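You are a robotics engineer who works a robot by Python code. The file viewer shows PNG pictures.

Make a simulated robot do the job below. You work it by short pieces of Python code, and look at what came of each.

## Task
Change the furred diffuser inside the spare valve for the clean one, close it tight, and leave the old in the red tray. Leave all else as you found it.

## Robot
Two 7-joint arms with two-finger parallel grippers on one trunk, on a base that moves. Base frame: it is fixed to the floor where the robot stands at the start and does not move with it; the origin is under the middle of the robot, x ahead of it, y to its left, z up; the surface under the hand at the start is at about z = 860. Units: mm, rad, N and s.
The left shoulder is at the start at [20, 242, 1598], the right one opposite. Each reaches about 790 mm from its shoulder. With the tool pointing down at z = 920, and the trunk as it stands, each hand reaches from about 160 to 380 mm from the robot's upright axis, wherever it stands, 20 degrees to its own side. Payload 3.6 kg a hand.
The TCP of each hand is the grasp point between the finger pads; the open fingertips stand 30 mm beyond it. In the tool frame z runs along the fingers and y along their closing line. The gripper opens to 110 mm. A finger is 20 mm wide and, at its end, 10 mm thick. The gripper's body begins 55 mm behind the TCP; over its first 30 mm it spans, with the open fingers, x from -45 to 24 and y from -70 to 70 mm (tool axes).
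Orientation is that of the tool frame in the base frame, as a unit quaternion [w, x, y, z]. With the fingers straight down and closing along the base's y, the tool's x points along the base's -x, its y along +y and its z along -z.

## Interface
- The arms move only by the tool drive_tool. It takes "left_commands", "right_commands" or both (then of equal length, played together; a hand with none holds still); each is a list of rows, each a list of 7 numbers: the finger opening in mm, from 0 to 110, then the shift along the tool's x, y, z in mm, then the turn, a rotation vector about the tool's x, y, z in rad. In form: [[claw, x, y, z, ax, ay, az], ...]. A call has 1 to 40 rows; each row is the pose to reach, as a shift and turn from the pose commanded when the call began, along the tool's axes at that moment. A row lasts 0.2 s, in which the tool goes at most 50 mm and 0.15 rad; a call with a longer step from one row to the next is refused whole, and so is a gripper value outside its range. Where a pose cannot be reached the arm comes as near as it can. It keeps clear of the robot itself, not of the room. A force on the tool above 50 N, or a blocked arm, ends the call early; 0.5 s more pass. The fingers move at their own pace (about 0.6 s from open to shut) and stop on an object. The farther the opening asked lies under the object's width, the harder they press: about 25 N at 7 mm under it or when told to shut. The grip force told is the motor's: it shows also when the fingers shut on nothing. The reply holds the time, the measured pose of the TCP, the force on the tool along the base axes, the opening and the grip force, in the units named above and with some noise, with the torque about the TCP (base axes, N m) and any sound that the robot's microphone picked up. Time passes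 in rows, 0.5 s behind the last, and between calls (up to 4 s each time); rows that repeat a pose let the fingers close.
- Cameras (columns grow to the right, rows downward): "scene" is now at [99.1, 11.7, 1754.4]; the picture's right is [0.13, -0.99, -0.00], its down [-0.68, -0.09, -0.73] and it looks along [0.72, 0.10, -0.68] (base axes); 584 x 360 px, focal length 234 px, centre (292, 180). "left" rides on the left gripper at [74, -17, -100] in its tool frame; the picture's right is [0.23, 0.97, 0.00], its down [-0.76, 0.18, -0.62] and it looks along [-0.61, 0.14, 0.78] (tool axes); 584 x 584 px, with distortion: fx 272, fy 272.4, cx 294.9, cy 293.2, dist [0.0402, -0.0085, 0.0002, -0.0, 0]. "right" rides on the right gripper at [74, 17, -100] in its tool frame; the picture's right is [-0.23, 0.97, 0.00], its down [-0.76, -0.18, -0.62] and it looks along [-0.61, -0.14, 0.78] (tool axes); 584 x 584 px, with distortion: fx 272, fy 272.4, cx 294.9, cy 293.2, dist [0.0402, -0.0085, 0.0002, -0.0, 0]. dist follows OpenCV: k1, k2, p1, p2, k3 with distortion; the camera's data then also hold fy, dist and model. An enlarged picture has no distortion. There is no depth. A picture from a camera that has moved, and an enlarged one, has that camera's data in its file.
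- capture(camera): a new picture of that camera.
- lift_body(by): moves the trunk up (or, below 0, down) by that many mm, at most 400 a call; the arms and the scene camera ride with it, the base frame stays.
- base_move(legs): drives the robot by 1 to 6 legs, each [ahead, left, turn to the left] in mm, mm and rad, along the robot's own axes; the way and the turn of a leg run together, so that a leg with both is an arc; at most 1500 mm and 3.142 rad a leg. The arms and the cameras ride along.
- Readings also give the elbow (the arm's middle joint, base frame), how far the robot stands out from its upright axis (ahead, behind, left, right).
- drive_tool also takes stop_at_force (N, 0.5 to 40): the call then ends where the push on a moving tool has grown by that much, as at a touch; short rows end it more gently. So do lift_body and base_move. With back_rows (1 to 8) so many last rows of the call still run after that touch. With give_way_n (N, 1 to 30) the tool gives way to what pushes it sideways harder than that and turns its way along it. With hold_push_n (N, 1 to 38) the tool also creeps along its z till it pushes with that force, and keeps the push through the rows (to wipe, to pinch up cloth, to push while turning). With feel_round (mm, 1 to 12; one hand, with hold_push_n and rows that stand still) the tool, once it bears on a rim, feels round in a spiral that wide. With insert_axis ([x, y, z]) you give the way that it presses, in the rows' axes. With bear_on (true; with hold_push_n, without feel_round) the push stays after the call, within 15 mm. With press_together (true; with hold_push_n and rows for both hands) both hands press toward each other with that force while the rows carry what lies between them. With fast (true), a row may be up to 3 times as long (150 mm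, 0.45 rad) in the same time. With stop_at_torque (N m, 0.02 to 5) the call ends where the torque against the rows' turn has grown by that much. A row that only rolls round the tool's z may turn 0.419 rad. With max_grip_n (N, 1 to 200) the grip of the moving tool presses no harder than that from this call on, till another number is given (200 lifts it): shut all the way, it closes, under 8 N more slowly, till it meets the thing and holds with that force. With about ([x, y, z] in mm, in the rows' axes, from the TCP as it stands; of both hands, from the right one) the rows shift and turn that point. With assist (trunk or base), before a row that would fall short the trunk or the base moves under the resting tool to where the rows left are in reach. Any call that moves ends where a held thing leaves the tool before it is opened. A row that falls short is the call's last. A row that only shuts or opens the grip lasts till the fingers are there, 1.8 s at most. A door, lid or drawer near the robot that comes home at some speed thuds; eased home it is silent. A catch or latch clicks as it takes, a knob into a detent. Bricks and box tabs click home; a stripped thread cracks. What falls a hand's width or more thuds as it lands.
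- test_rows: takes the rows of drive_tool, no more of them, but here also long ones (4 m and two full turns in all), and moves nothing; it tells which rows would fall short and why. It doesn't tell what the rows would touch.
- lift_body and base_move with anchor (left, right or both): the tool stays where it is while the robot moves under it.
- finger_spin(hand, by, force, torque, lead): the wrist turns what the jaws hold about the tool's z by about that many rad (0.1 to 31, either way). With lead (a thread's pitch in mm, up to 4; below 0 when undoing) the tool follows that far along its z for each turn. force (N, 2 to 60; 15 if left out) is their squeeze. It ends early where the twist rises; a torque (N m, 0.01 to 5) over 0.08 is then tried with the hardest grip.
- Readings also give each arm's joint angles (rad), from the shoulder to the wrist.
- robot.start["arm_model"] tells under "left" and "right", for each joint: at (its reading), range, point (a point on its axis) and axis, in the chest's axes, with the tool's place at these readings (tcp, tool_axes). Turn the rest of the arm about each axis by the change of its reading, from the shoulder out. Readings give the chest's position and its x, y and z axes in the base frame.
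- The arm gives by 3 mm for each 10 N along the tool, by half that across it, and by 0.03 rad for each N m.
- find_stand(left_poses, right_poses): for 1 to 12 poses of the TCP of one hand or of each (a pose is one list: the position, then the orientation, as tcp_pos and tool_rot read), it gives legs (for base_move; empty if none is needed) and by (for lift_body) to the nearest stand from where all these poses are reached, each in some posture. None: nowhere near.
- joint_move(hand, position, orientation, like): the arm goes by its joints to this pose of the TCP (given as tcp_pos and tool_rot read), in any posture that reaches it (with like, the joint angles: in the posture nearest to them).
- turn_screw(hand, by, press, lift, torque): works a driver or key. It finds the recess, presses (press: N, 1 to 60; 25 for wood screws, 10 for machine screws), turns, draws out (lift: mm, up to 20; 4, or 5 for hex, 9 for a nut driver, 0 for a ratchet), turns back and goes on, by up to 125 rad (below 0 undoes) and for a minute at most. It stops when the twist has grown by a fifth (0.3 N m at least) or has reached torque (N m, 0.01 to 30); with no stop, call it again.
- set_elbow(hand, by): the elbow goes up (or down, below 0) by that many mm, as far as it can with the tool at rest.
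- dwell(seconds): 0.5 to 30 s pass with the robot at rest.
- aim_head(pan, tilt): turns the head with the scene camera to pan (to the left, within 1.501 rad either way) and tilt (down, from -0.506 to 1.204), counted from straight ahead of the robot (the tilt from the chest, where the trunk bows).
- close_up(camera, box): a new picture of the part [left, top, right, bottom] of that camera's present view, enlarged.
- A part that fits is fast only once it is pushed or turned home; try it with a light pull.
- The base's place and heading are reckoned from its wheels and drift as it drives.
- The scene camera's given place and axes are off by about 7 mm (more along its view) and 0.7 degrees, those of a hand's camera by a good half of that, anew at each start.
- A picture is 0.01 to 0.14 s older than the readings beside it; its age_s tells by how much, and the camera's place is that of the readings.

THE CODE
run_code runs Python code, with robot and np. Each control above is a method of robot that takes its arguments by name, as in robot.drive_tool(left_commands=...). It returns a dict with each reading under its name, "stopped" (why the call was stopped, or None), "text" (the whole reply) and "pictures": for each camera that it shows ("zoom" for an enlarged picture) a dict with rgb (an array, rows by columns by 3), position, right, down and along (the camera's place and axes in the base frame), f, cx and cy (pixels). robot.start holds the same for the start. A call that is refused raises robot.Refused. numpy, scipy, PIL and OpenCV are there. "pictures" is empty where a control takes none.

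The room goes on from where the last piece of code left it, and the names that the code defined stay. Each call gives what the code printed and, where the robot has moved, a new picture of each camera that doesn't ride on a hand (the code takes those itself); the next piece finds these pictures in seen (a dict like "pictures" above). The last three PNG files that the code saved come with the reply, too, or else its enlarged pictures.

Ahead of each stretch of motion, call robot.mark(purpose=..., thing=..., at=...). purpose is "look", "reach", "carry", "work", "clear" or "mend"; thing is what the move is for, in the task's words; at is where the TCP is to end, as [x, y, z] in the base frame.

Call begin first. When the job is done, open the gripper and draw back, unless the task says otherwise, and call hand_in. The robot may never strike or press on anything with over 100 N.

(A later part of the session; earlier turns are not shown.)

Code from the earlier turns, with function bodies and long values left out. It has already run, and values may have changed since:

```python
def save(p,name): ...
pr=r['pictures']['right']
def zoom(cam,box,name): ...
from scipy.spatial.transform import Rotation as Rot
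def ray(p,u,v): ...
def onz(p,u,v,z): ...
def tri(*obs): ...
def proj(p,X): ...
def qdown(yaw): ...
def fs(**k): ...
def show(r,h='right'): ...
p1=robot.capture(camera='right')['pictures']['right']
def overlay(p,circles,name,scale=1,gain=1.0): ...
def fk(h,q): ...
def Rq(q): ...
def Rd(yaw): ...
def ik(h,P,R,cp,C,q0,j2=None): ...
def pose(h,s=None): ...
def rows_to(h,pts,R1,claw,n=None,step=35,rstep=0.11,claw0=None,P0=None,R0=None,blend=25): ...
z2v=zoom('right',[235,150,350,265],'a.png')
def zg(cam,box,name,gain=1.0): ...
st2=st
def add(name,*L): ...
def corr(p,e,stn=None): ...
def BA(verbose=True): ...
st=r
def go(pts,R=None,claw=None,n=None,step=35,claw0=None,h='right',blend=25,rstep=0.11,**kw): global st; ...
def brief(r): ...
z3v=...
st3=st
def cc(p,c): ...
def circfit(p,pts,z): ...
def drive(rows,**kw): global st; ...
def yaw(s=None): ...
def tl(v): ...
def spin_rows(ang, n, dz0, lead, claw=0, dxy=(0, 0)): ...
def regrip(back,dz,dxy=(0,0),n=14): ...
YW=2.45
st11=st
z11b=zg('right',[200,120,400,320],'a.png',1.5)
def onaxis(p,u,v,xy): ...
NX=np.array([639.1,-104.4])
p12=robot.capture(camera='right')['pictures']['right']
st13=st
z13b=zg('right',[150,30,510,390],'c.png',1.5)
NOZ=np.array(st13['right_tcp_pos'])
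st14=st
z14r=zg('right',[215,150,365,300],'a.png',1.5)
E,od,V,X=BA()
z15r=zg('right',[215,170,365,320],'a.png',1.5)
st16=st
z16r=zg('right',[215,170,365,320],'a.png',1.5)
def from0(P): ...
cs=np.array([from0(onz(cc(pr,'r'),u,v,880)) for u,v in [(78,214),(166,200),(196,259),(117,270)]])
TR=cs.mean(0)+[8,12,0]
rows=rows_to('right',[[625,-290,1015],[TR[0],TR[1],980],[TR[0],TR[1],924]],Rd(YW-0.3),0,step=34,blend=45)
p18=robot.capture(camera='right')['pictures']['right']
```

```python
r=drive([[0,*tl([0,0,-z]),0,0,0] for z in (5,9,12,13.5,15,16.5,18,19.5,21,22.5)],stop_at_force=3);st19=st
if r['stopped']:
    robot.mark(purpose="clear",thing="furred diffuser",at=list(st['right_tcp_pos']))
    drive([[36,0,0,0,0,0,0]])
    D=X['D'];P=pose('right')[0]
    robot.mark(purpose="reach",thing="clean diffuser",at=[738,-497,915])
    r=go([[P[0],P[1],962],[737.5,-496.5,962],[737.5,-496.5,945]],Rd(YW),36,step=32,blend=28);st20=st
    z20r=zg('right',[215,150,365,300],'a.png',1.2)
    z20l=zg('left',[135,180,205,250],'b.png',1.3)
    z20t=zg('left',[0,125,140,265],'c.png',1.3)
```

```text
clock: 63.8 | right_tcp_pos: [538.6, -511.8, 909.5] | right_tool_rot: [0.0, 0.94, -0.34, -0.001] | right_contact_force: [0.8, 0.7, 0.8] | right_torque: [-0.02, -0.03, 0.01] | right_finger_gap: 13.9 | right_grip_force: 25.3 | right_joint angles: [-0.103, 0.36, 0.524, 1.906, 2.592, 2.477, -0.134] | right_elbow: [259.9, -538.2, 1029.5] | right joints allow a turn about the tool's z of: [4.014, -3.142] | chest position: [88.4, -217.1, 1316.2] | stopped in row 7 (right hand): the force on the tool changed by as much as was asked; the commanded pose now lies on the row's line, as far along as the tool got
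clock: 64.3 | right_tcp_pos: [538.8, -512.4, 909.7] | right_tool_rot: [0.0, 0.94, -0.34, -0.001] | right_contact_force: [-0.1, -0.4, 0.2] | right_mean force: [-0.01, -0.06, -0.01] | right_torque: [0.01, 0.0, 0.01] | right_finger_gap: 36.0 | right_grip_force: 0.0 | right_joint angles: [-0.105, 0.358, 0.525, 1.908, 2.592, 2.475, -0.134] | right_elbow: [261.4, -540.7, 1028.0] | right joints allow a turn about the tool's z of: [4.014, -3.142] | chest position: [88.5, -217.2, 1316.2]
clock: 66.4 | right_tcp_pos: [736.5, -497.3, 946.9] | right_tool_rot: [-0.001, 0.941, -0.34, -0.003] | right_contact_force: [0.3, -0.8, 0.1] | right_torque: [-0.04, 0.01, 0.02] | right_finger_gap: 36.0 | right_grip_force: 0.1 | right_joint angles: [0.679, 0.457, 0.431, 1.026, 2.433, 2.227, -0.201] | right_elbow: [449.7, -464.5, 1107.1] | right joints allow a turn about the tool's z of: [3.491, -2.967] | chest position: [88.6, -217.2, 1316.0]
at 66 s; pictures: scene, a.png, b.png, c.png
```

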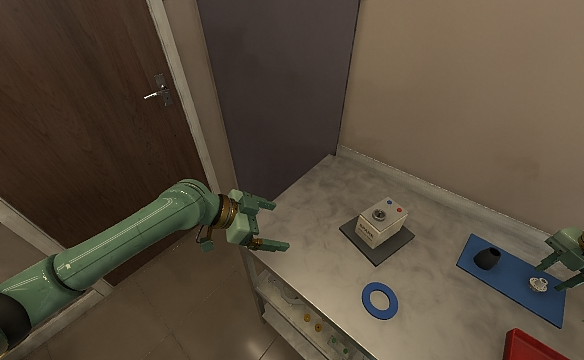

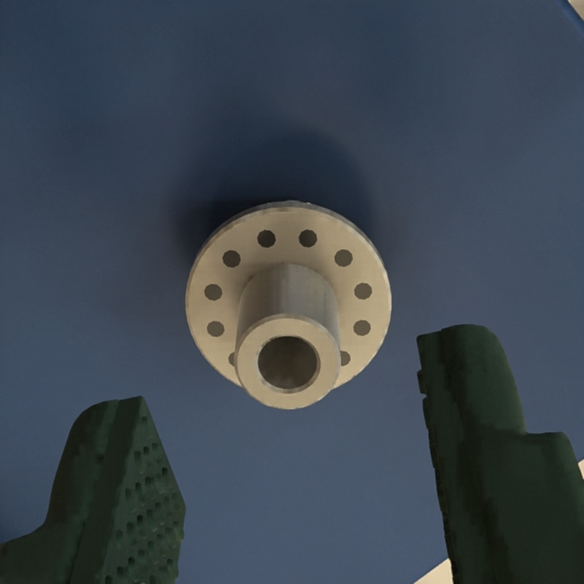

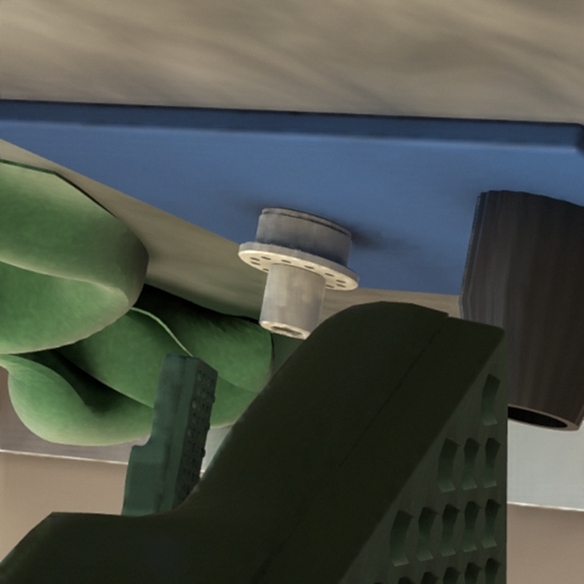

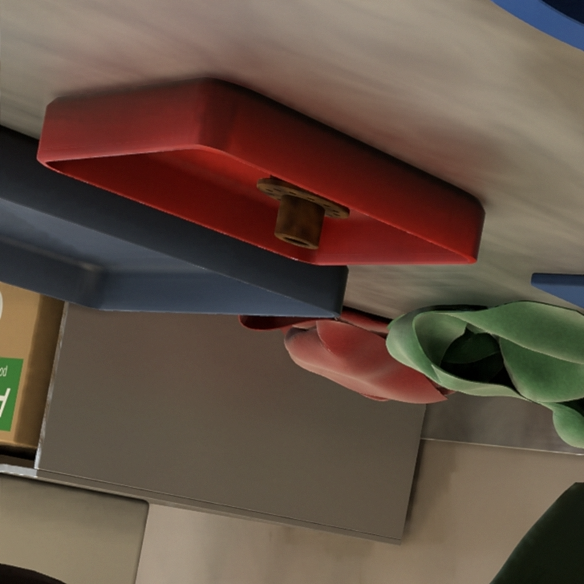

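```python
def blobs(p,guess,w=9):
    g=np.asarray(p['rgb']).astype(float).mean(2);return guess
def holefit(p,pts,z): return circfit(cc(p,'r'),pts,z)
ho=[(234,368),(219,332),(226,296),(253,268),(292,256),(333,264),(362,291),(373,327),(364,362)]
hn=[(215,329),(213,292),(232,259),(266,239),(308,238),(343,258),(363,291),(362,328)]
for z in (972,973,974): print('old',z,holefit(z14r,ho,z),onz(cc(z14r,'r'),296,384,z+18.6))
for z in (880,881,882,883,884): print('new',z,holefit(z20r,hn,z),onz(cc(z20r,'r'),288.5,364,z+18.6))
```

```text
old 972 (array([ 638.17, -104.06]), np.float64(12.836935311789935)) [ 638.14 -104.32  990.6 ]
old 973 (array([ 638.45, -104.46]), np.float64(12.757654207331512)) [ 638.46 -104.78  991.6 ]
old 974 (array([ 638.74, -104.86]), np.float64(12.678373102836353)) [ 638.79 -105.23  992.6 ]
new 880 (array([ 737.29, -495.61]), np.float64(12.77224180780485)) [ 737.17 -495.81  898.6 ]
new 881 (array([ 737.57, -496.  ]), np.float64(12.694132179786989)) [ 737.48 -496.25  899.6 ]
new 882 (array([ 737.84, -496.39]), np.float64(12.616022551763546)) [ 737.79 -496.69  900.6 ]
new 883 (array([ 738.12, -496.78]), np.float64(12.537912923752993)) [ 738.1  -497.13  901.6 ]
new 884 (array([ 738.39, -497.18]), np.float64(12.45980329570885)) [ 738.42 -497.57  902.6 ]
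at 66 s; pictures: none, as the robot has not moved
```

```python
r=go([[737.6,-496.1,914]],Rd(YW),28,n=4,claw0=36)
z21r=zg('right',[215,170,365,320],'a.png',1.2)
```

```text
clock: 67.8 | right_tcp_pos: [737.9, -493.5, 913.8] | right_tool_rot: [0.0, 0.941, -0.337, 0.002] | right_contact_force: [-0.2, -0.1, 0.2] | right_torque: [-0.01, -0.04, 0.0] | right_finger_gap: 26.8 | right_grip_force: 0.0 | right_joint angles: [0.7, 0.412, 0.499, 0.916, 2.45, 2.04, -0.14] | right_elbow: [448.5, -451.9, 1106.4] | right joints allow a turn about the tool's z of: [3.316, -2.967] | chest position: [88.4, -217.2, 1316.0]
at 68 s; pictures: scene, a.png
```

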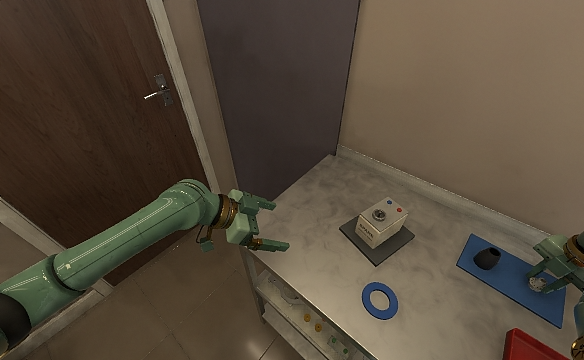

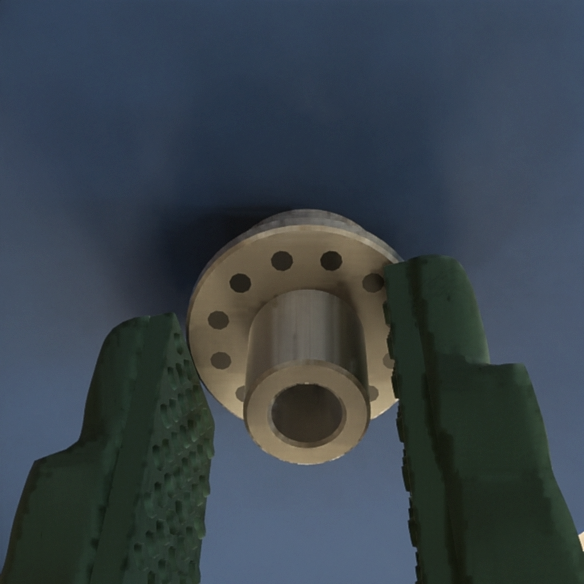

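```python
st21=st
h21=[(220,360),(218,320),(240,283),(282,260),(331,260),(373,283)]
h15=[(221,386),(205,348),(211,308),(242,277),(288,263),(336,272),(371,380)]
def toolpos(p,s,pts,top,zs):
    P,R=pose('right',s)
    for z in zs:
        c,rad=holefit(p,pts,z);t=onz(cc(p,'r'),*top,z+18.6)
        print(z,c,round(rad,2),t,'tool',R.T@(np.r_[c,z]-P),R.T@(t-P))
toolpos(z21r,st21,h21,(307.5,415),(879,880,881,882))
toolpos(z15r,{'right_tcp_pos':[639.2,-104.1,1006.1],'right_tool_rot':[-0.001,0.94,-0.34,0.001]},h15,(293,418),(972,973,974))
```

```text
879 [ 738.   -494.14] 12.98 [ 737.79 -494.12  897.6 ] tool [ 0.36  0.48 34.8 ] [ 0.25  0.57 16.2 ]
880 [ 738.36 -494.62] 12.88 [ 738.21 -494.67  898.6 ] tool [ 0.94  0.62 33.8 ] [ 0.92  0.73 15.2 ]
881 [ 738.71 -495.09] 12.78 [ 738.63 -495.22  899.6 ] tool [ 1.52  0.76 32.8 ] [ 1.6   0.89 14.2 ]
882 [ 739.07 -495.57] 12.68 [ 739.04 -495.77  900.6 ] tool [ 2.1   0.9  31.81] [ 2.28  1.05 13.21]
972 [ 638.65 -104.36] 12.75 [ 638.76 -104.66  990.6 ] tool [-0.29  0.64 34.1 ] [ 0.    0.75 15.5 ]
973 [ 639.01 -104.86] 12.65 [ 639.17 -105.23  991.6 ] tool [ 0.29  0.79 33.1 ] [ 0.68  0.92 14.5 ]
974 [ 639.36 -105.35] 12.55 [ 639.58 -105.8   992.6 ] tool [ 0.88  0.94 32.1 ] [ 1.36  1.1  13.5 ]
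at 68 s; pictures: none, as the robot has not moved
```

```python
P_,R_=pose('right',robot.start)
MC=R_.T@np.array([pr['right'],pr['down'],pr['along']]).T; PC=R_.T@(pr['position']-P_);print(PC,MC.T)
def picpose(p):
    M=np.array([p['right'],p['down'],p['along']]).T;R=M@MC.T;return p['position']-R@PC,R
def pics(p):
    P,R=picpose(p);x,y,z,w=Rot.from_matrix(R).as_quat();return {'right_tcp_pos':P,'right_tool_rot':[w,x,y,z]}
for p,s in ((z14r,st14),(z16r,st16),(z20r,st20),(z21r,st21),(z3v,st3),(z2v,st2),(z13b,st13),(z11b,st11)):print(picpose(p)[0],s['right_tcp_pos'])
toolpos(z21r,pics(z21r),h21,(307.5,415),(880,881,882))
toolpos(z15r,pics(z15r),h15,(293,418),(972,973,974))
```

```text
[ 74.4  17.5 -99.9] [[-0.23  0.97 -0.  ]
 [-0.76 -0.18 -0.62]
 [-0.61 -0.14  0.78]]
[ 638.75 -105.03 1036.7 ] [639.5, -105.0, 1035.5]
[ 638.15 -104.33 1005.26] [638.8, -104.2, 1006.1]
[ 735.81 -495.3   946.64] [736.5, -497.3, 946.9]
[ 739.31 -492.97  913.67] [737.9, -493.5, 913.8]
[ 640.09 -103.57  992.52] [637.9, -104.7, 993.4]
[ 648.6  -104.07 1061.9 ] [647.2, -104.1, 1062.5]
[ 736.93 -383.6   901.86] [735.2, -384.7, 902.3]
[ 637.32 -103.56 1049.05] [636.3, -104.5, 1049.0]
880 [ 738.36 -494.62] 12.88 [ 738.21 -494.67  898.6 ] tool [ 0.14  1.95 33.66] [ 0.15  2.04 15.06]
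881 [ 738.71 -495.09] 12.78 [ 738.63 -495.22  899.6 ] tool [ 0.72  2.09 32.67] [ 0.83  2.2  14.07]
882 [ 739.07 -495.57] 12.68 [ 739.04 -495.77  900.6 ] tool [ 1.31  2.23 31.67] [ 1.51  2.36 13.07]
972 [ 638.65 -104.36] 12.75 [ 638.76 -104.66  990.6 ] tool [ 0.17  0.08 33.19] [ 0.46  0.2  14.59]
973 [ 639.01 -104.86] 12.65 [ 639.17 -105.23  991.6 ] tool [ 0.76  0.23 32.19] [ 1.14  0.38 13.59]
974 [ 639.36 -105.35] 12.55 [ 639.58 -105.8   992.6 ] tool [ 1.34  0.38 31.19] [ 1.82  0.56 12.59]
at 68 s; pictures: none, as the robot has not moved
```

```python
r=drive([[22,0.2,2.0,0.5,0,0,0],[0,0.2,2.0,0.5,0,0,0]]);st22=st
z22r=zg('right',[215,170,365,320],'a.png',1.2)
if 12<r['right_finger_gap']<16:
    robot.mark(purpose="carry",thing="clean diffuser",at=[638.8,-104.3,1006])
    P=pose('right')[0]
    r=go([[P[0],P[1],1005],[680,-260,1040],[638.8,-104.3,1040],[638.8,-104.3,1032]],Rd(YW),0,step=33,blend=40);st23=st
    z23r=zg('right',[215,150,365,300],'b.png',1.2)
    z23l=zg('left',[235,215,305,285],'c.png',1.3)
```

```text
clock: 68.5 | right_tcp_pos: [736.8, -494.4, 914.0] | right_tool_rot: [0.0, 0.941, -0.338, 0.003] | right_contact_force: [0.2, 1.5, 3.1] | right_torque: [0.04, 0.01, 0.0] | right_finger_gap: 14.5 | right_grip_force: 24.7 | right_joint angles: [0.693, 0.414, 0.503, 0.925, 2.452, 2.046, -0.143] | right_elbow: [448.8, -451.4, 1107.2] | right joints allow a turn about the tool's z of: [3.316, -2.967] | chest position: [88.4, -216.9, 1316.1]
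clock: 72.1 | right_tcp_pos: [639.4, -105.3, 1030.4] | right_tool_rot: [0.001, 0.941, -0.338, 0.001] | right_contact_force: [-0.1, -0.5, 0.6] | right_torque: [0.04, 0.0, 0.0] | right_finger_gap: 14.5 | right_grip_force: 25.0 | right_joint angles: [0.895, -0.04, -0.218, 1.169, 2.182, 2.651, 0.314] | right_elbow: [433.6, -285.8, 1129.7] | right joints allow a turn about the tool's z of: [2.793, -3.665] | chest position: [88.6, -217.1, 1316.5]
at 72 s; pictures: scene, a.png, b.png, c.png
```

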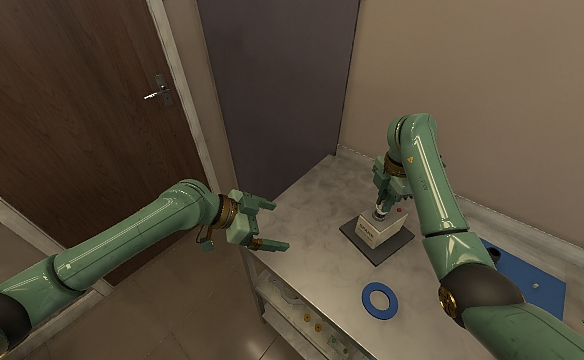

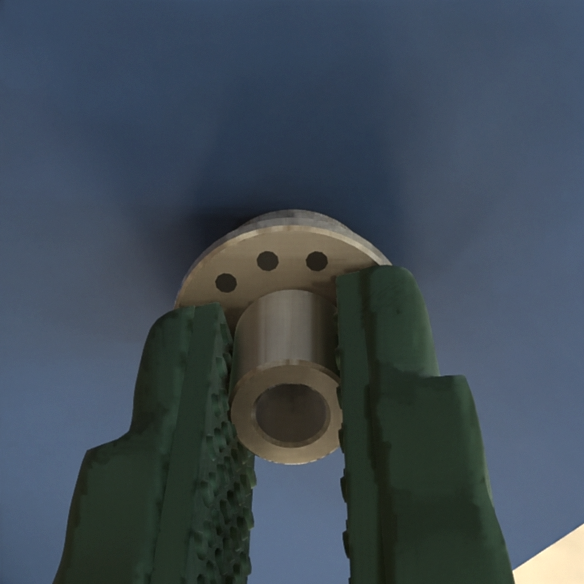

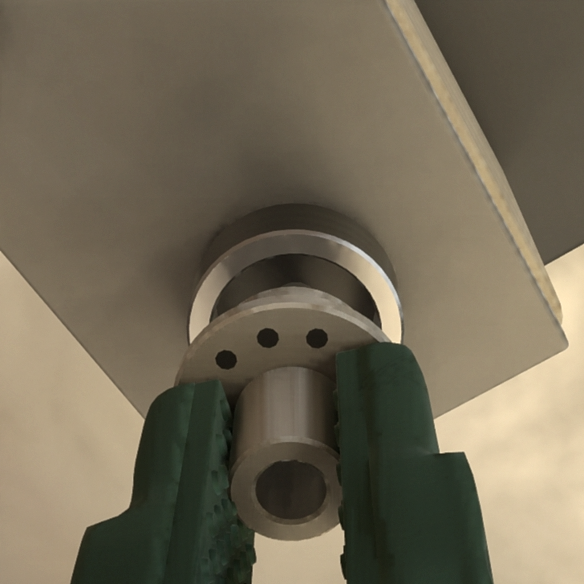

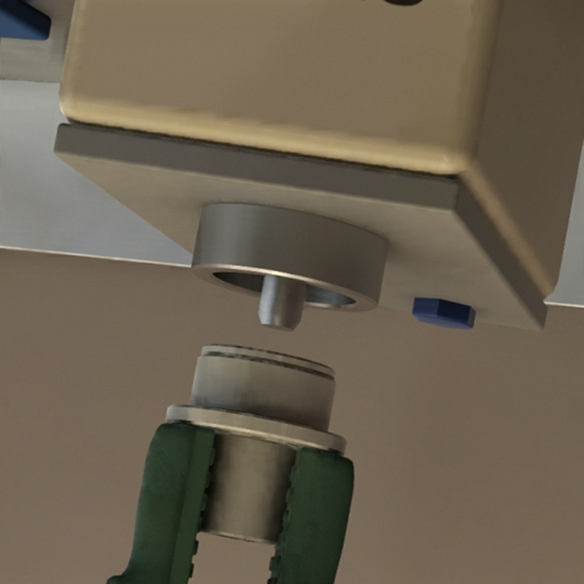

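```python
zg('scene',[505,265,565,305],'a.png',1.3);zg('left',[135,180,205,250],'b.png',1.3)
L=cc(z23l,'l')
for n,a,b in (('neck top',(190,264),(377,294)),('pin top',(258,322),(296,327)),('diff bottom',(201,349),(336,371)),('flange',(166,415),(345,445)),('stem top',(200,531),(279,543))):
    A=onaxis(L,*a,NX);B=onaxis(L,*b,NX);print(n,(A+B)/2,np.linalg.norm(A-B),tl((A+B)/2-np.r_[NX,0])[1])
P,R=picpose(z23r);print(P)
for z in (969,970,971):
    c,rad=circfit(cc(z23r,'r'),[(188.5,330),(404,330),(296,230),(218,260),(375,260)],z);print(z,c,rad,R.T@(np.r_[c,z]-P))
    c,rad=circfit(cc(z23r,'r'),[(211,320),(380,320),(296,254)],z);print(z,c,rad,R.T@(np.r_[c,z]-P))
for p,a,b in ((z23r,(568,348),None),(z14r,(564,331),None)):
    P,R=picpose(p);T=onz(cc(p,'r'),*a,958);print(T,T-P)
```

```text
neck top [ 638.44 -104.09  968.41] 34.77740548022867 1.3512243905878942
pin top [ 639.13 -104.3   976.82] 7.051650578224209 1.0841228656851394
diff bottom [ 638.66 -104.37  983.62] 25.122815298518233 1.4403863168972886
flange [ 638.43 -104.21  996.82] 33.29822934807417 1.4883774349191843
stem top [ 639.18 -104.07 1016.79] 14.676022305726429 0.9237594016440696
[ 639.54 -104.75 1029.71]
969 [ 639.36 -104.92] 17.512083408859223 [-0.12  0.3  60.71]
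969 [ 639.3 -104.6] 13.912245165190512 [-0.37  0.08 60.71]
970 [ 639.65 -105.33] 17.40119374058639 [ 0.37  0.42 59.71]
970 [ 639.6  -105.01] 13.82415032146474 [ 0.12  0.21 59.71]
971 [ 639.94 -105.73] 17.290304072309326 [ 0.85  0.55 58.71]
971 [ 639.89 -105.42] 13.73605547774578 [ 0.61  0.34 58.71]
[ 596.53 -127.15  958.  ] [-43.01 -22.39 -71.71]
[ 595.52 -127.64  958.  ] [-43.23 -22.6  -78.7 ]
at 72 s; pictures: a.png, b.png
```

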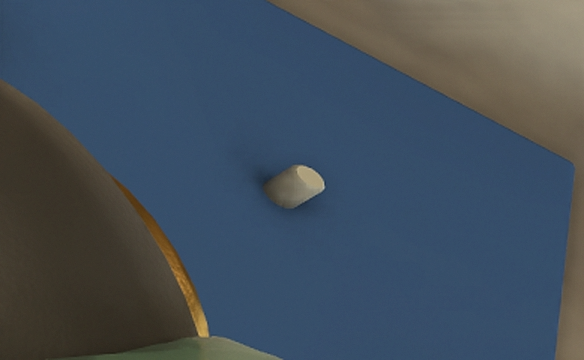

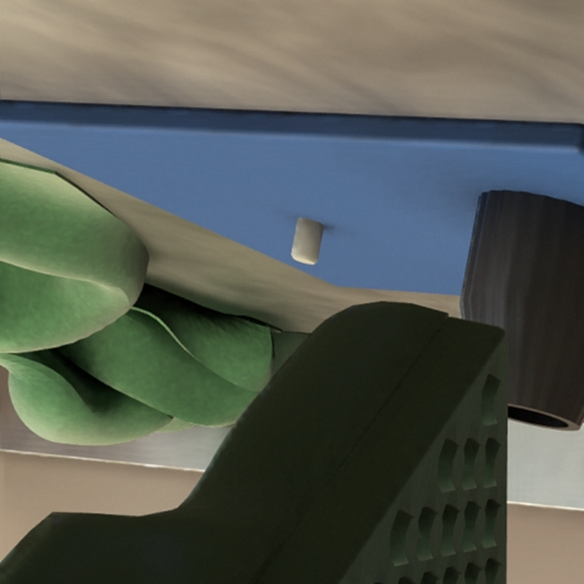

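```python
r=drive([[0,*tl([0,0,-z]),0,0,0] for z in (4,7,10,13,16,18,20,22,24,25.5,27)],stop_at_force=6);st24=st
z24r=zg('right',[215,170,365,320],'a.png',1.2)
z24l=zg('left',[235,215,305,285],'b.png',1.3)
```

```text
clock: 73.4 | right_tcp_pos: [640.5, -104.6, 1024.7] | right_tool_rot: [0.0, 0.941, -0.338, 0.002] | right_contact_force: [0.5, 0.8, 1.4] | right_torque: [0.01, 0.0, 0.0] | right_finger_gap: 14.5 | right_grip_force: 24.6 | right_joint angles: [0.885, -0.054, -0.195, 1.161, 2.18, 2.616, 0.325] | right_elbow: [425.5, -284.0, 1127.4] | right joints allow a turn about the tool's z of: [2.793, -3.665] | chest position: [88.3, -217.0, 1316.5] | stopped in row 4 (right hand): the force on the tool changed by as much as was asked; the commanded pose now lies on the row's line, as far along as the tool got
at 73 s; pictures: scene, a.png, b.png
```

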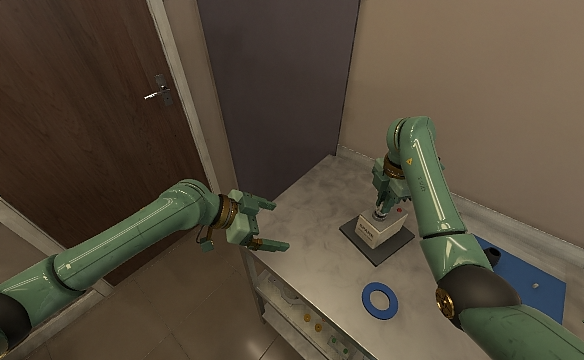

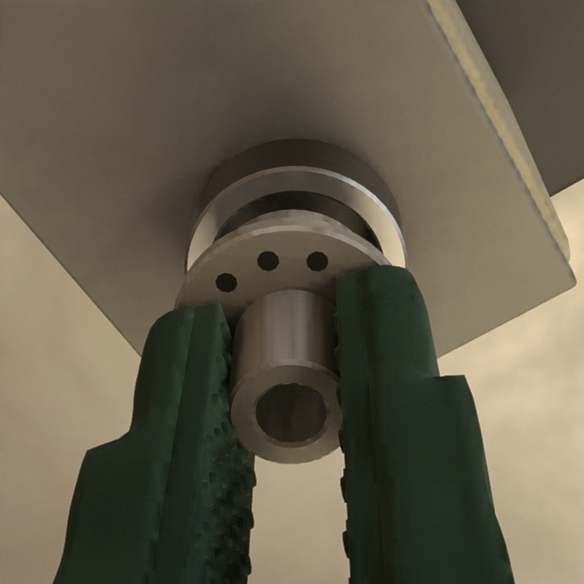

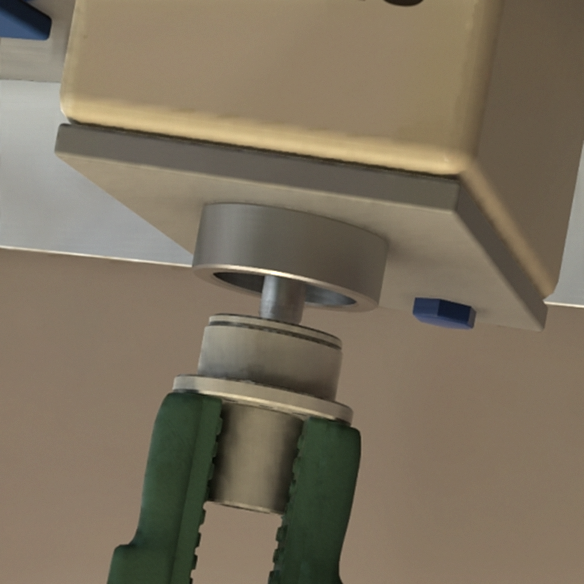

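```python
zb=zg('right',[255,195,335,275],'a.png',1.5)
P,R=picpose(z24r);print(P)
for z in (969,970,971):
    c,rad=circfit(cc(z24r,'r'),[(186,268),(410,265),(298,166),(218,196),(378,196)],z);print('neck',z,c,rad,R.T@(np.r_[c,z]-P))
def tf(p,uv,zt):
    P,R=picpose(p);o,d=ray(cc(p,'r'),*uv);o=R.T@(o-P);d=R.T@d;return o+d*(zt-o[2])/d[2]
def tcirc(p,pts,zt):
    Q=np.array([tf(p,uv,zt)[:2] for uv in pts]);A=np.c_[2*Q,np.ones(len(Q))];s=np.linalg.lstsq(A,(Q**2).sum(1),rcond=None)[0];return s[:2],np.sqrt(s[2]+s[:2]@s[:2])
for zt in (13,14,15):print('stem top new',zt,tf(z24r,(292,413),zt),'old',tf(z16r,(291,414),zt))
for zt in (32,33):print('holes new',[np.linalg.norm(tf(z24r,uv,zt)[:2]) for uv in [(226.5,282),(267.5,261),(317.5,261)]],'old',[np.linalg.norm(tf(z16r,uv,zt)[:2]) for uv in [(240,273),(286.5,259.5),(334.5,268)]])
L=cc(z24l,'l')
for n,a,b in (('neck top',(190,264),(377,294)),('pin',(261,300),(303,306)),('diff bottom',(208,319),(342,341)),('flange',(173,385),(352,415)),('stem top',(208,502),(286,514))):
    A=onaxis(L,*a,NX);B=onaxis(L,*b,NX);print(n,(A+B)/2,np.linalg.norm(A-B),Rd(YW)[:,1]@((A+B)/2-np.r_[NX,0]))
zg('left',[250,235,290,275],'b.png',1.3);zg('scene',[360,198,400,225],'c.png',1.3);
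```

```text
[ 640.04 -104.7  1024.39]
neck 969 [ 639.6  -104.73] 17.756425104006098 [-0.38  0.5  55.38]
neck 970 [ 639.91 -105.15] 17.640001602786796 [ 0.12  0.63 54.38]
neck 971 [ 640.21 -105.57] 17.52357810158619 [ 0.63  0.76 53.38]
stem top new 13 [ 2.31  0.54 13.  ] old [ 2.19  0.38 13.  ]
stem top new 14 [ 1.64  0.37 14.  ] old [ 1.52  0.21 14.  ]
stem top new 15 [ 0.97  0.19 15.  ] old [ 0.84  0.03 15.  ]
holes new [np.float64(13.941920119315489), np.float64(14.200519258903638), np.float64(14.19396093564481)] old [np.float64(13.95368377203849), np.float64(14.036814697052785), np.float64(13.94145452840701)]
holes new [np.float64(13.595146485705607), np.float64(13.719911880758891), np.float64(13.70678851564988)] old [np.float64(13.5447734879583), np.float64(13.535479961276945), np.float64(13.486054774484936)]
neck top [ 638.38 -104.18  968.45] 34.80004689235113 0.2932148098345263
pin [ 639.18 -104.23  972.78] 7.811389370854138 -0.1840227541501652
diff bottom [ 638.71 -104.31  977.98] 24.96478250286542 0.17284808360972034
flange [ 638.53 -104.07  991.19] 33.33092200706343 0.11232649036545679
stem top [ 639.36 -103.83 1011.34] 14.509899620282551 -0.6065214910226672
at 73 s; pictures: a.png, b.png, c.png
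```

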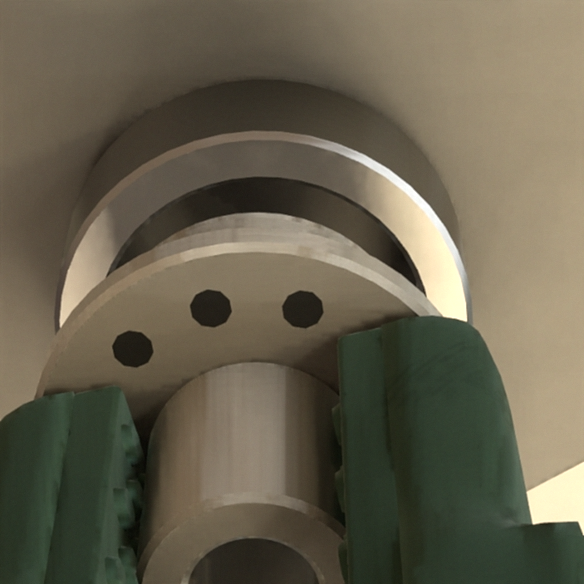

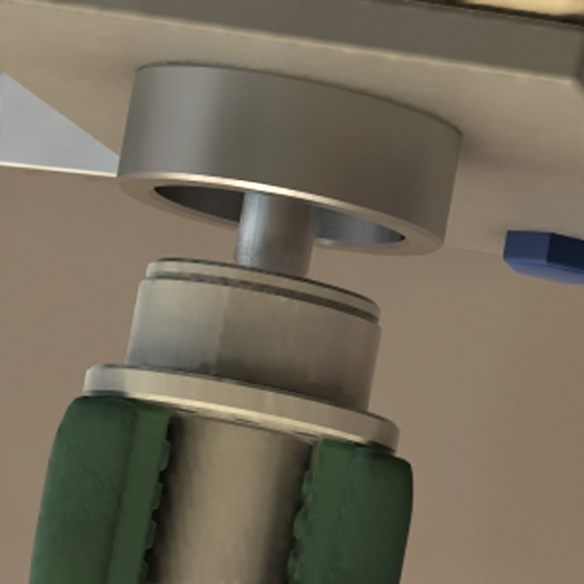

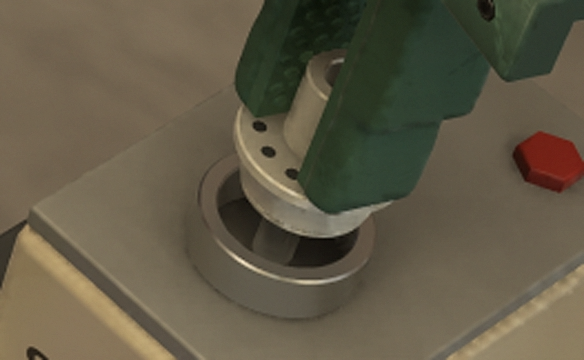

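```python
r=drive([[0,-1.1,0.2,-0.2,0,0,0]]+[[0,-1.1,0.2,z,0,0,0] for z in (1,3,5,7,9,11,13,15,16.5,18,19.5,21)],stop_at_force=7);st25=st
z25r=zg('right',[215,170,365,320],'a.png',1.2)
z25l=zg('left',[235,215,305,285],'b.png',1.3)
```

```text
clock: 76.2 | right_tcp_pos: [638.0, -104.4, 1005.7] | right_tool_rot: [-0.001, 0.941, -0.337, 0.002] | right_contact_force: [-0.6, 3.1, 6.2] | right_torque: [0.04, -0.02, 0.0] | right_finger_gap: 14.4 | right_grip_force: 24.7 | right_joint angles: [0.853, -0.089, -0.141, 1.14, 2.19, 2.513, 0.365] | right_elbow: [419.4, -278.0, 1116.3] | right joints allow a turn about the tool's z of: [2.793, -3.665] | chest position: [86.9, -215.9, 1316.8]
at 76 s; pictures: scene, a.png, b.png
```

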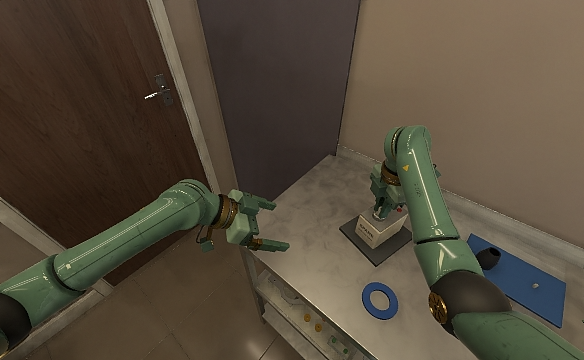

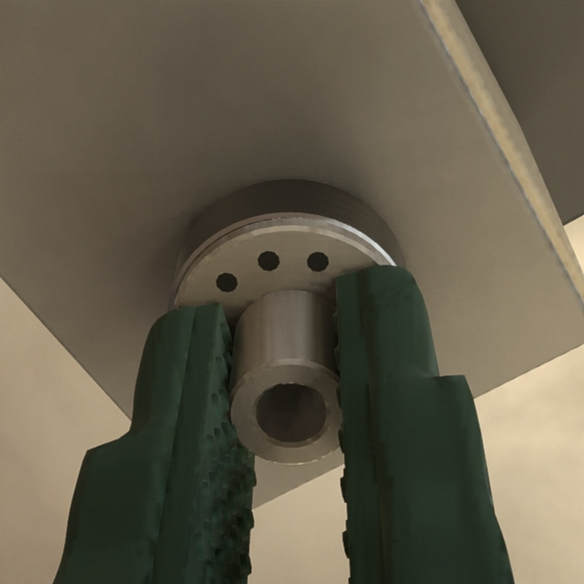

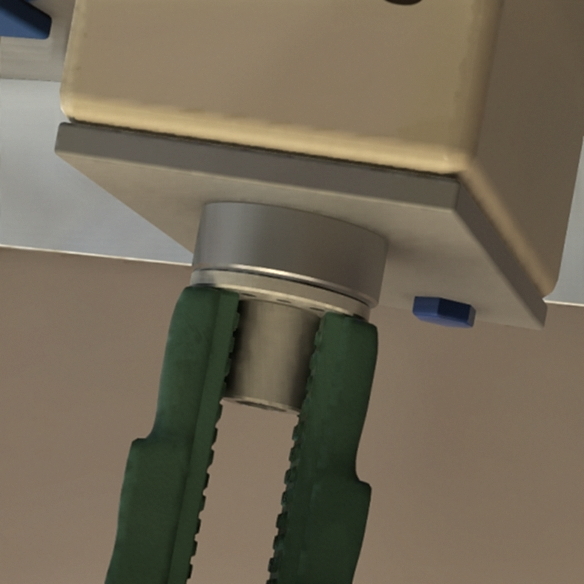

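```python
robot.mark(purpose="work",thing="clean diffuser",at=[638.3,-104.3,1005.5])
d=tl([0,0.4,0])
r=drive([[0,d[0],d[1],z,0,0,0] for z in (1.5,3,4.5,4.5,4.5)],stop_at_force=22);st26=st
z26l=zg('left',[235,215,305,285],'a.png',1.3)
F=r['right_contact_force'][2];up=F*0.3+1.2;print(up)
r=drive([[0,0,0,-up*k,0,0,0] for k in (0.4,0.75,1,1,1)]);st27=st
z27l=zg('left',[235,215,305,285],'b.png',1.3)
```

```text
clock: 77.4 | right_tcp_pos: [638.0, -104.2, 1005.6] | right_tool_rot: [0.0, 0.941, -0.337, 0.004] | right_contact_force: [-0.5, -0.1, 13.8] | right_mean force: [-0.51, -0.05, 13.91] | right_torque: [-0.09, -0.01, 0.02] | right_finger_gap: 14.4 | right_grip_force: 24.9 | right_joint angles: [0.855, -0.093, -0.14, 1.133, 2.187, 2.505, 0.37] | right_elbow: [416.6, -277.8, 1119.2] | right joints allow a turn about the tool's z of: [2.793, -3.665] | chest position: [87.0, -218.1, 1316.6]
5.34
clock: 78.5 | right_tcp_pos: [638.2, -104.3, 1005.7] | right_tool_rot: [0.0, 0.941, -0.338, 0.003] | right_contact_force: [0.5, 2.7, 3.9] | right_mean force: [-0.08, 1.29, 2.43] | right_torque: [0.04, -0.05, 0.0] | right_finger_gap: 14.4 | right_grip_force: 25.3 | right_joint angles: [0.853, -0.091, -0.141, 1.14, 2.185, 2.515, 0.363] | right_elbow: [417.7, -275.8, 1116.6] | right joints allow a turn about the tool's z of: [2.793, -3.665] | chest position: [87.5, -216.2, 1315.9]
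at 79 s; pictures: scene, a.png, b.png
```

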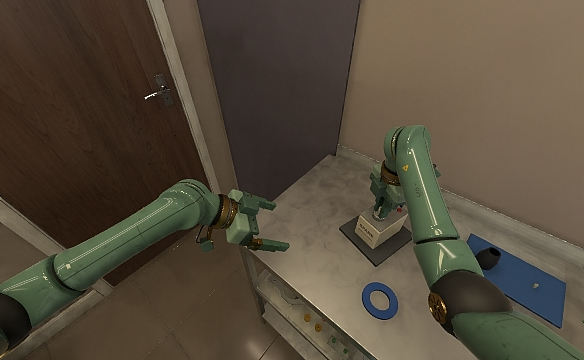

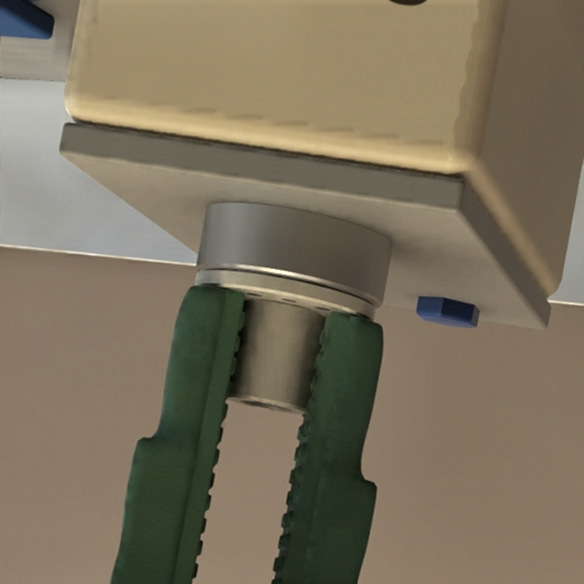

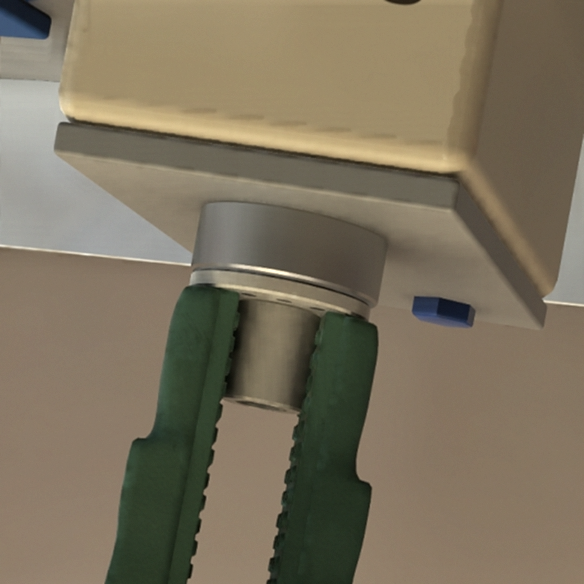

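```python
r=drive([[0,0,0,-z,0,0,0] for z in (1.5,3,3,3)]);st28=st
z28l=zg('left',[235,215,305,285],'b.png',1.3)
```

```text
clock: 79.4 | right_tcp_pos: [637.6, -105.1, 1006.2] | right_tool_rot: [0.0, 0.941, -0.338, 0.0] | right_contact_force: [0.1, 4.1, -0.9] | right_mean force: [0.07, 3.07, -1.08] | right_torque: [0.14, 0.0, -0.01] | right_finger_gap: 14.4 | right_grip_force: 25.2 | right_joint angles: [0.855, -0.087, -0.145, 1.143, 2.183, 2.527, 0.358] | right_elbow: [417.5, -276.9, 1120.9] | right joints allow a turn about the tool's z of: [2.793, -3.665] | chest position: [87.9, -215.9, 1315.9]
at 79 s; pictures: scene, b.png
```

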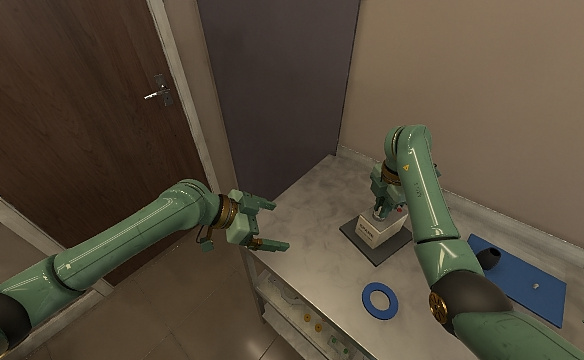

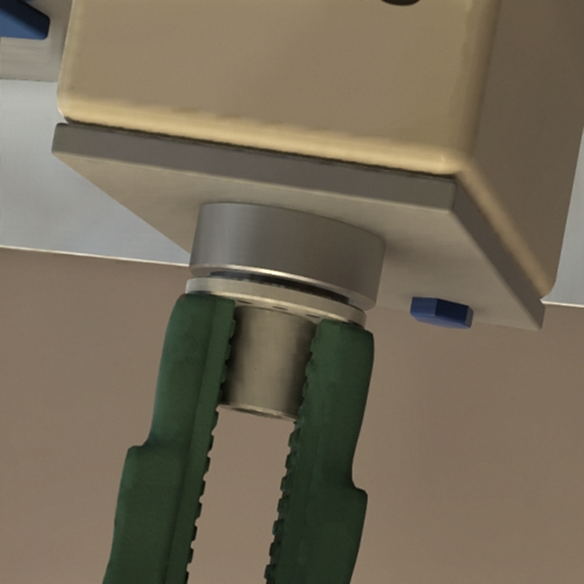

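```python
robot.mark(purpose="work",thing="clean diffuser",at=[638.4,-104.2,1005.5])
d=tl([0.2,0.7,0])
r=drive([[0,d[0],d[1],-z,0,0,0] for z in (3,9,15,19,20)]);st29=st
z29l=zg('left',[235,215,305,285],'a.png',1.3)
r=drive([[0,0,0,z,0,0,0] for z in (2,4,7,10,13,16,18,20,21.5,23)],stop_at_force=7);st30=st
if r['right_tcp_pos'][2]<1009:
    r=drive([[0,0,0,z,0,0,0] for z in (2.5,5,7.5,9.5,11,11,11)],stop_at_force=26);st31=st
z30l=zg('left',[235,215,305,285],'b.png',1.3)
z30r=zg('right',[215,170,365,320],'c.png',1.2)
```

```text
clock: 80.9 | right_tcp_pos: [638.2, -104.3, 1026.7] | right_tool_rot: [0.0, 0.941, -0.338, 0.001] | right_contact_force: [-0.8, 0.7, -0.3] | right_torque: [-0.02, -0.01, 0.0] | right_finger_gap: 14.4 | right_grip_force: 24.7 | right_joint angles: [0.887, -0.058, -0.194, 1.168, 2.157, 2.639, 0.305] | right_elbow: [425.6, -280.9, 1126.4] | right joints allow a turn about the tool's z of: [2.793, -3.665] | chest position: [87.9, -216.3, 1315.9]
clock: 83.1 | right_tcp_pos: [639.1, -104.4, 1005.0] | right_tool_rot: [0.0, 0.941, -0.338, 0.001] | right_contact_force: [-0.8, 2.0, 2.5] | right_torque: [0.07, 0.06, -0.01] | right_finger_gap: 14.4 | right_grip_force: 25.0 | right_joint angles: [0.857, -0.098, -0.127, 1.133, 2.173, 2.513, 0.356] | right_elbow: [416.8, -276.2, 1120.4] | right joints allow a turn about the tool's z of: [2.793, -3.665] | chest position: [87.6, -216.4, 1316.0]
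clock: 85.0 | right_tcp_pos: [638.5, -103.5, 1005.0] | right_tool_rot: [0.001, 0.942, -0.336, 0.003] | right_contact_force: [-6.1, -4.6, 4.5] | right_mean force: [-0.62, -3.97, 28.2] | right_torque: [-0.12, 0.15, 0.0] | right_finger_gap: 14.4 | right_grip_force: 25.1 | right_joint angles: [0.86, -0.106, -0.119, 1.124, 2.164, 2.501, 0.358] | right_elbow: [417.6, -274.9, 1119.6] | right joints allow a turn about the tool's z of: [2.793, -3.665] | chest position: [85.5, -217.9, 1315.1] | stopped in row 7 (right hand): the force on the tool changed by as much as was asked; the commanded pose now lies on the row's line, as far along as the tool got
at 85 s; pictures: scene, a.png, b.png, c.png
```

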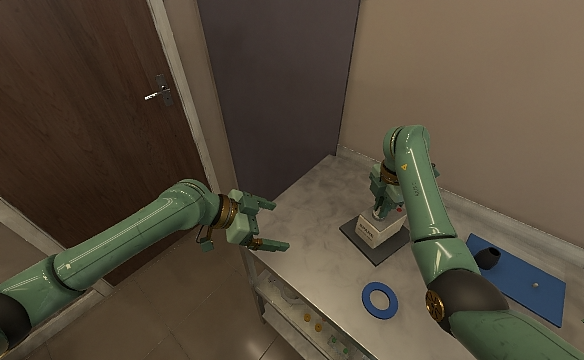

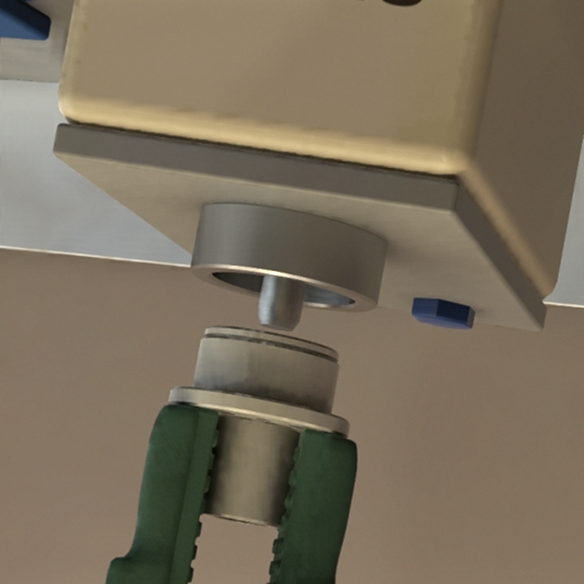

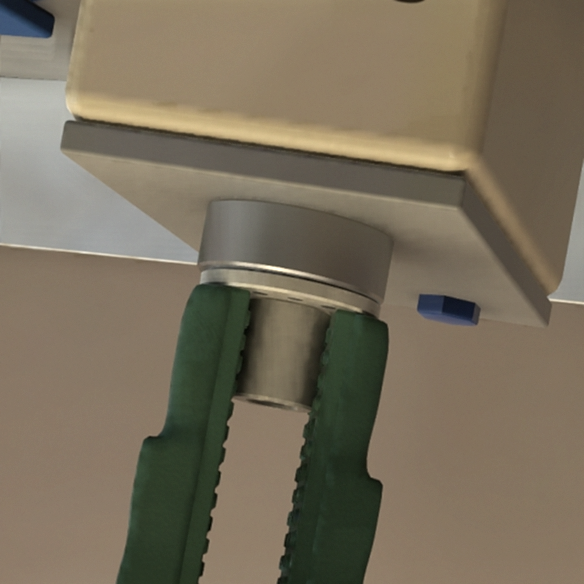

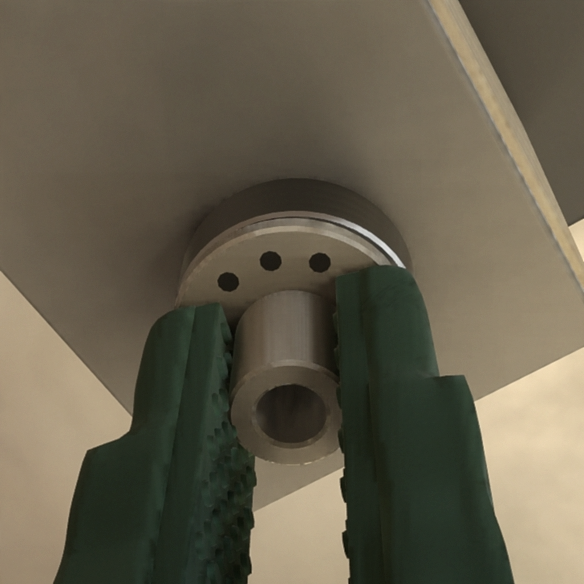

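```python
r=drive([[0,0.3,1.0,-0.6,0,0,0],[0,0.5,1.9,-1.0,0,0,0],[0,0.5,1.9,-1.0,0,0,0]])
robot.mark(purpose="clear",thing="clean diffuser",at=[638.5,-104.3,1005.5])
r=drive([[34,0,0,0,0,0,0]]);st32=st
z32l=zg('left',[235,215,305,285],'b.png',1.3)
z32r=zg('right',[215,170,365,320],'c.png',1.2)
for yy in (3.6,4.4,5.0,5.5,5.8):
    print(yy,ik('right',NOZ,Rd(yy),np.array(st['chest position']),np.array(st['chest axes']).T,np.array([0.737,0.26,0.36,0.925,2.44,2.016,0.075-(yy-2.45)]),0.3))
```

```text
clock: 85.6 | right_tcp_pos: [638.4, -103.8, 1005.4] | right_tool_rot: [-0.001, 0.941, -0.337, 0.003] | right_contact_force: [-1.8, 0.4, -0.4] | right_torque: [0.0, 0.07, -0.01] | right_finger_gap: 14.4 | right_grip_force: 25.1 | right_joint angles: [0.853, -0.103, -0.124, 1.138, 2.161, 2.512, 0.351] | right_elbow: [417.4, -274.0, 1118.9] | right joints allow a turn about the tool's z of: [2.793, -3.665] | chest position: [87.1, -216.5, 1315.6]
clock: 86.4 | right_tcp_pos: [638.5, -105.5, 1006.6] | right_tool_rot: [-0.001, 0.941, -0.338, 0.003] | right_contact_force: [0.2, 0.4, 0.6] | right_mean force: [-0.8, 0.25, -0.03] | right_torque: [0.0, 0.03, -0.01] | right_finger_gap: 34.4 | right_grip_force: 0.0 | right_joint angles: [0.853, -0.099, -0.122, 1.14, 2.161, 2.513, 0.347] | right_elbow: [414.7, -275.2, 1119.9] | right joints allow a turn about the tool's z of: [2.793, -3.665] | chest position: [87.3, -216.6, 1315.6]
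3.6 (array([ 0.73,  0.3 ,  0.28,  0.92,  2.52,  2.02, -1.03]), 0.0, array([ 447.13, -410.84, 1100.18]))
4.4 (array([ 0.73,  0.3 ,  0.28,  0.92,  2.52,  2.02, -1.83]), 0.0, array([ 447.11, -410.84, 1100.16]))
5.0 (array([ 0.73,  0.3 ,  0.28,  0.92,  2.52,  2.02, -2.43]), 0.0, array([ 447.07, -410.85, 1100.12]))
5.5 (array([ 0.73,  0.3 ,  0.28,  0.92,  2.53,  2.02, -2.93]), 0.0, array([ 447.04, -410.87, 1100.08]))
5.8 (array([ 0.7 ,  0.44, -0.04,  0.93,  2.86,  1.95, -3.  ]), 15.9, array([ 451.3 , -444.06, 1105.85]))
at 86 s; pictures: scene, b.png, c.png
```

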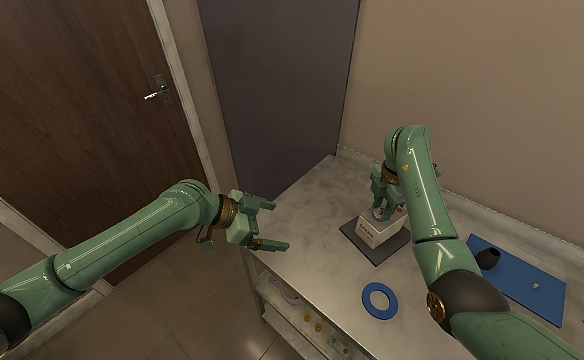

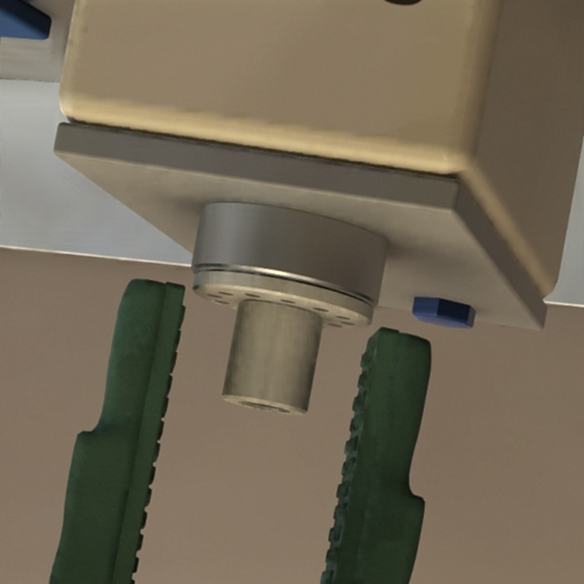

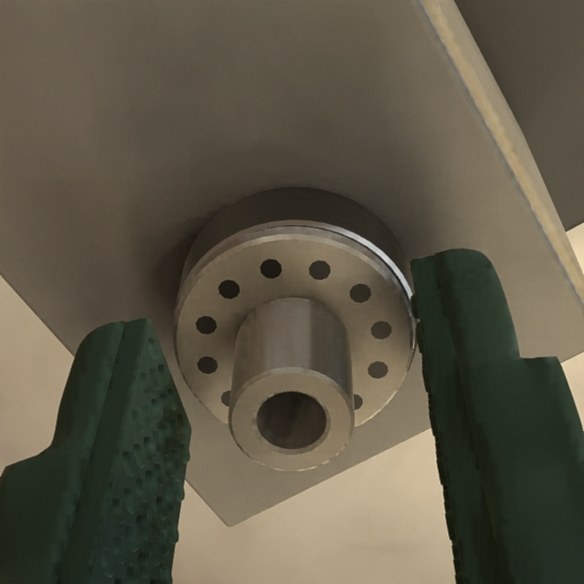

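```python
robot.mark(purpose="reach",thing="nozzle of the spare valve",at=[735.8,-384.3,902])
P=pose('right')[0]
rows=rows_to('right',[[P[0],P[1],1040],[690,-255,1030],[735.8,-384.3,1000],[735.8,-384.3,965]],Rd(YW),34,step=32,blend=22)
for i,w in enumerate(rows): w[0]=float(np.interp(i,[1,len(rows)-4],[34,68]))
print(robot.test_rows(right_commands=rows)['text']);print(np.array(rows)[:4])
r=drive(rows);st33=st
z33r=zg('right',[235,150,350,265],'a.png',2.2)
z33l=zg('left',[235,215,305,285],'b.png',1.3)
z33s=zg('scene',[355,192,415,232],'c.png',1.3)
```

```text
every row is in reach
[[ 34.     0.17  -0.02 -18.22  -0.    -0.     0.  ]
 [ 34.    14.55   8.69 -32.    -0.    -0.     0.  ]
 [ 38.86  39.47  23.95 -30.38  -0.    -0.     0.  ]
 [ 43.71  67.52  41.14 -28.23  -0.    -0.     0.  ]]
clock: 89.3 | right_tcp_pos: [736.3, -384.6, 962.8] | right_tool_rot: [-0.002, 0.942, -0.336, 0.003] | right_contact_force: [0.1, -0.5, 0.1] | right_torque: [0.01, -0.01, -0.01] | right_finger_gap: 68.3 | right_grip_force: 0.1 | right_joint angles: [0.733, 0.326, 0.246, 1.105, 2.384, 2.316, -0.045] | right_elbow: [450.0, -416.3, 1103.8] | right joints allow a turn about the tool's z of: [3.316, -3.142] | chest position: [87.4, -216.8, 1315.9]
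at 89 s; pictures: scene, a.png, b.png, c.png
```

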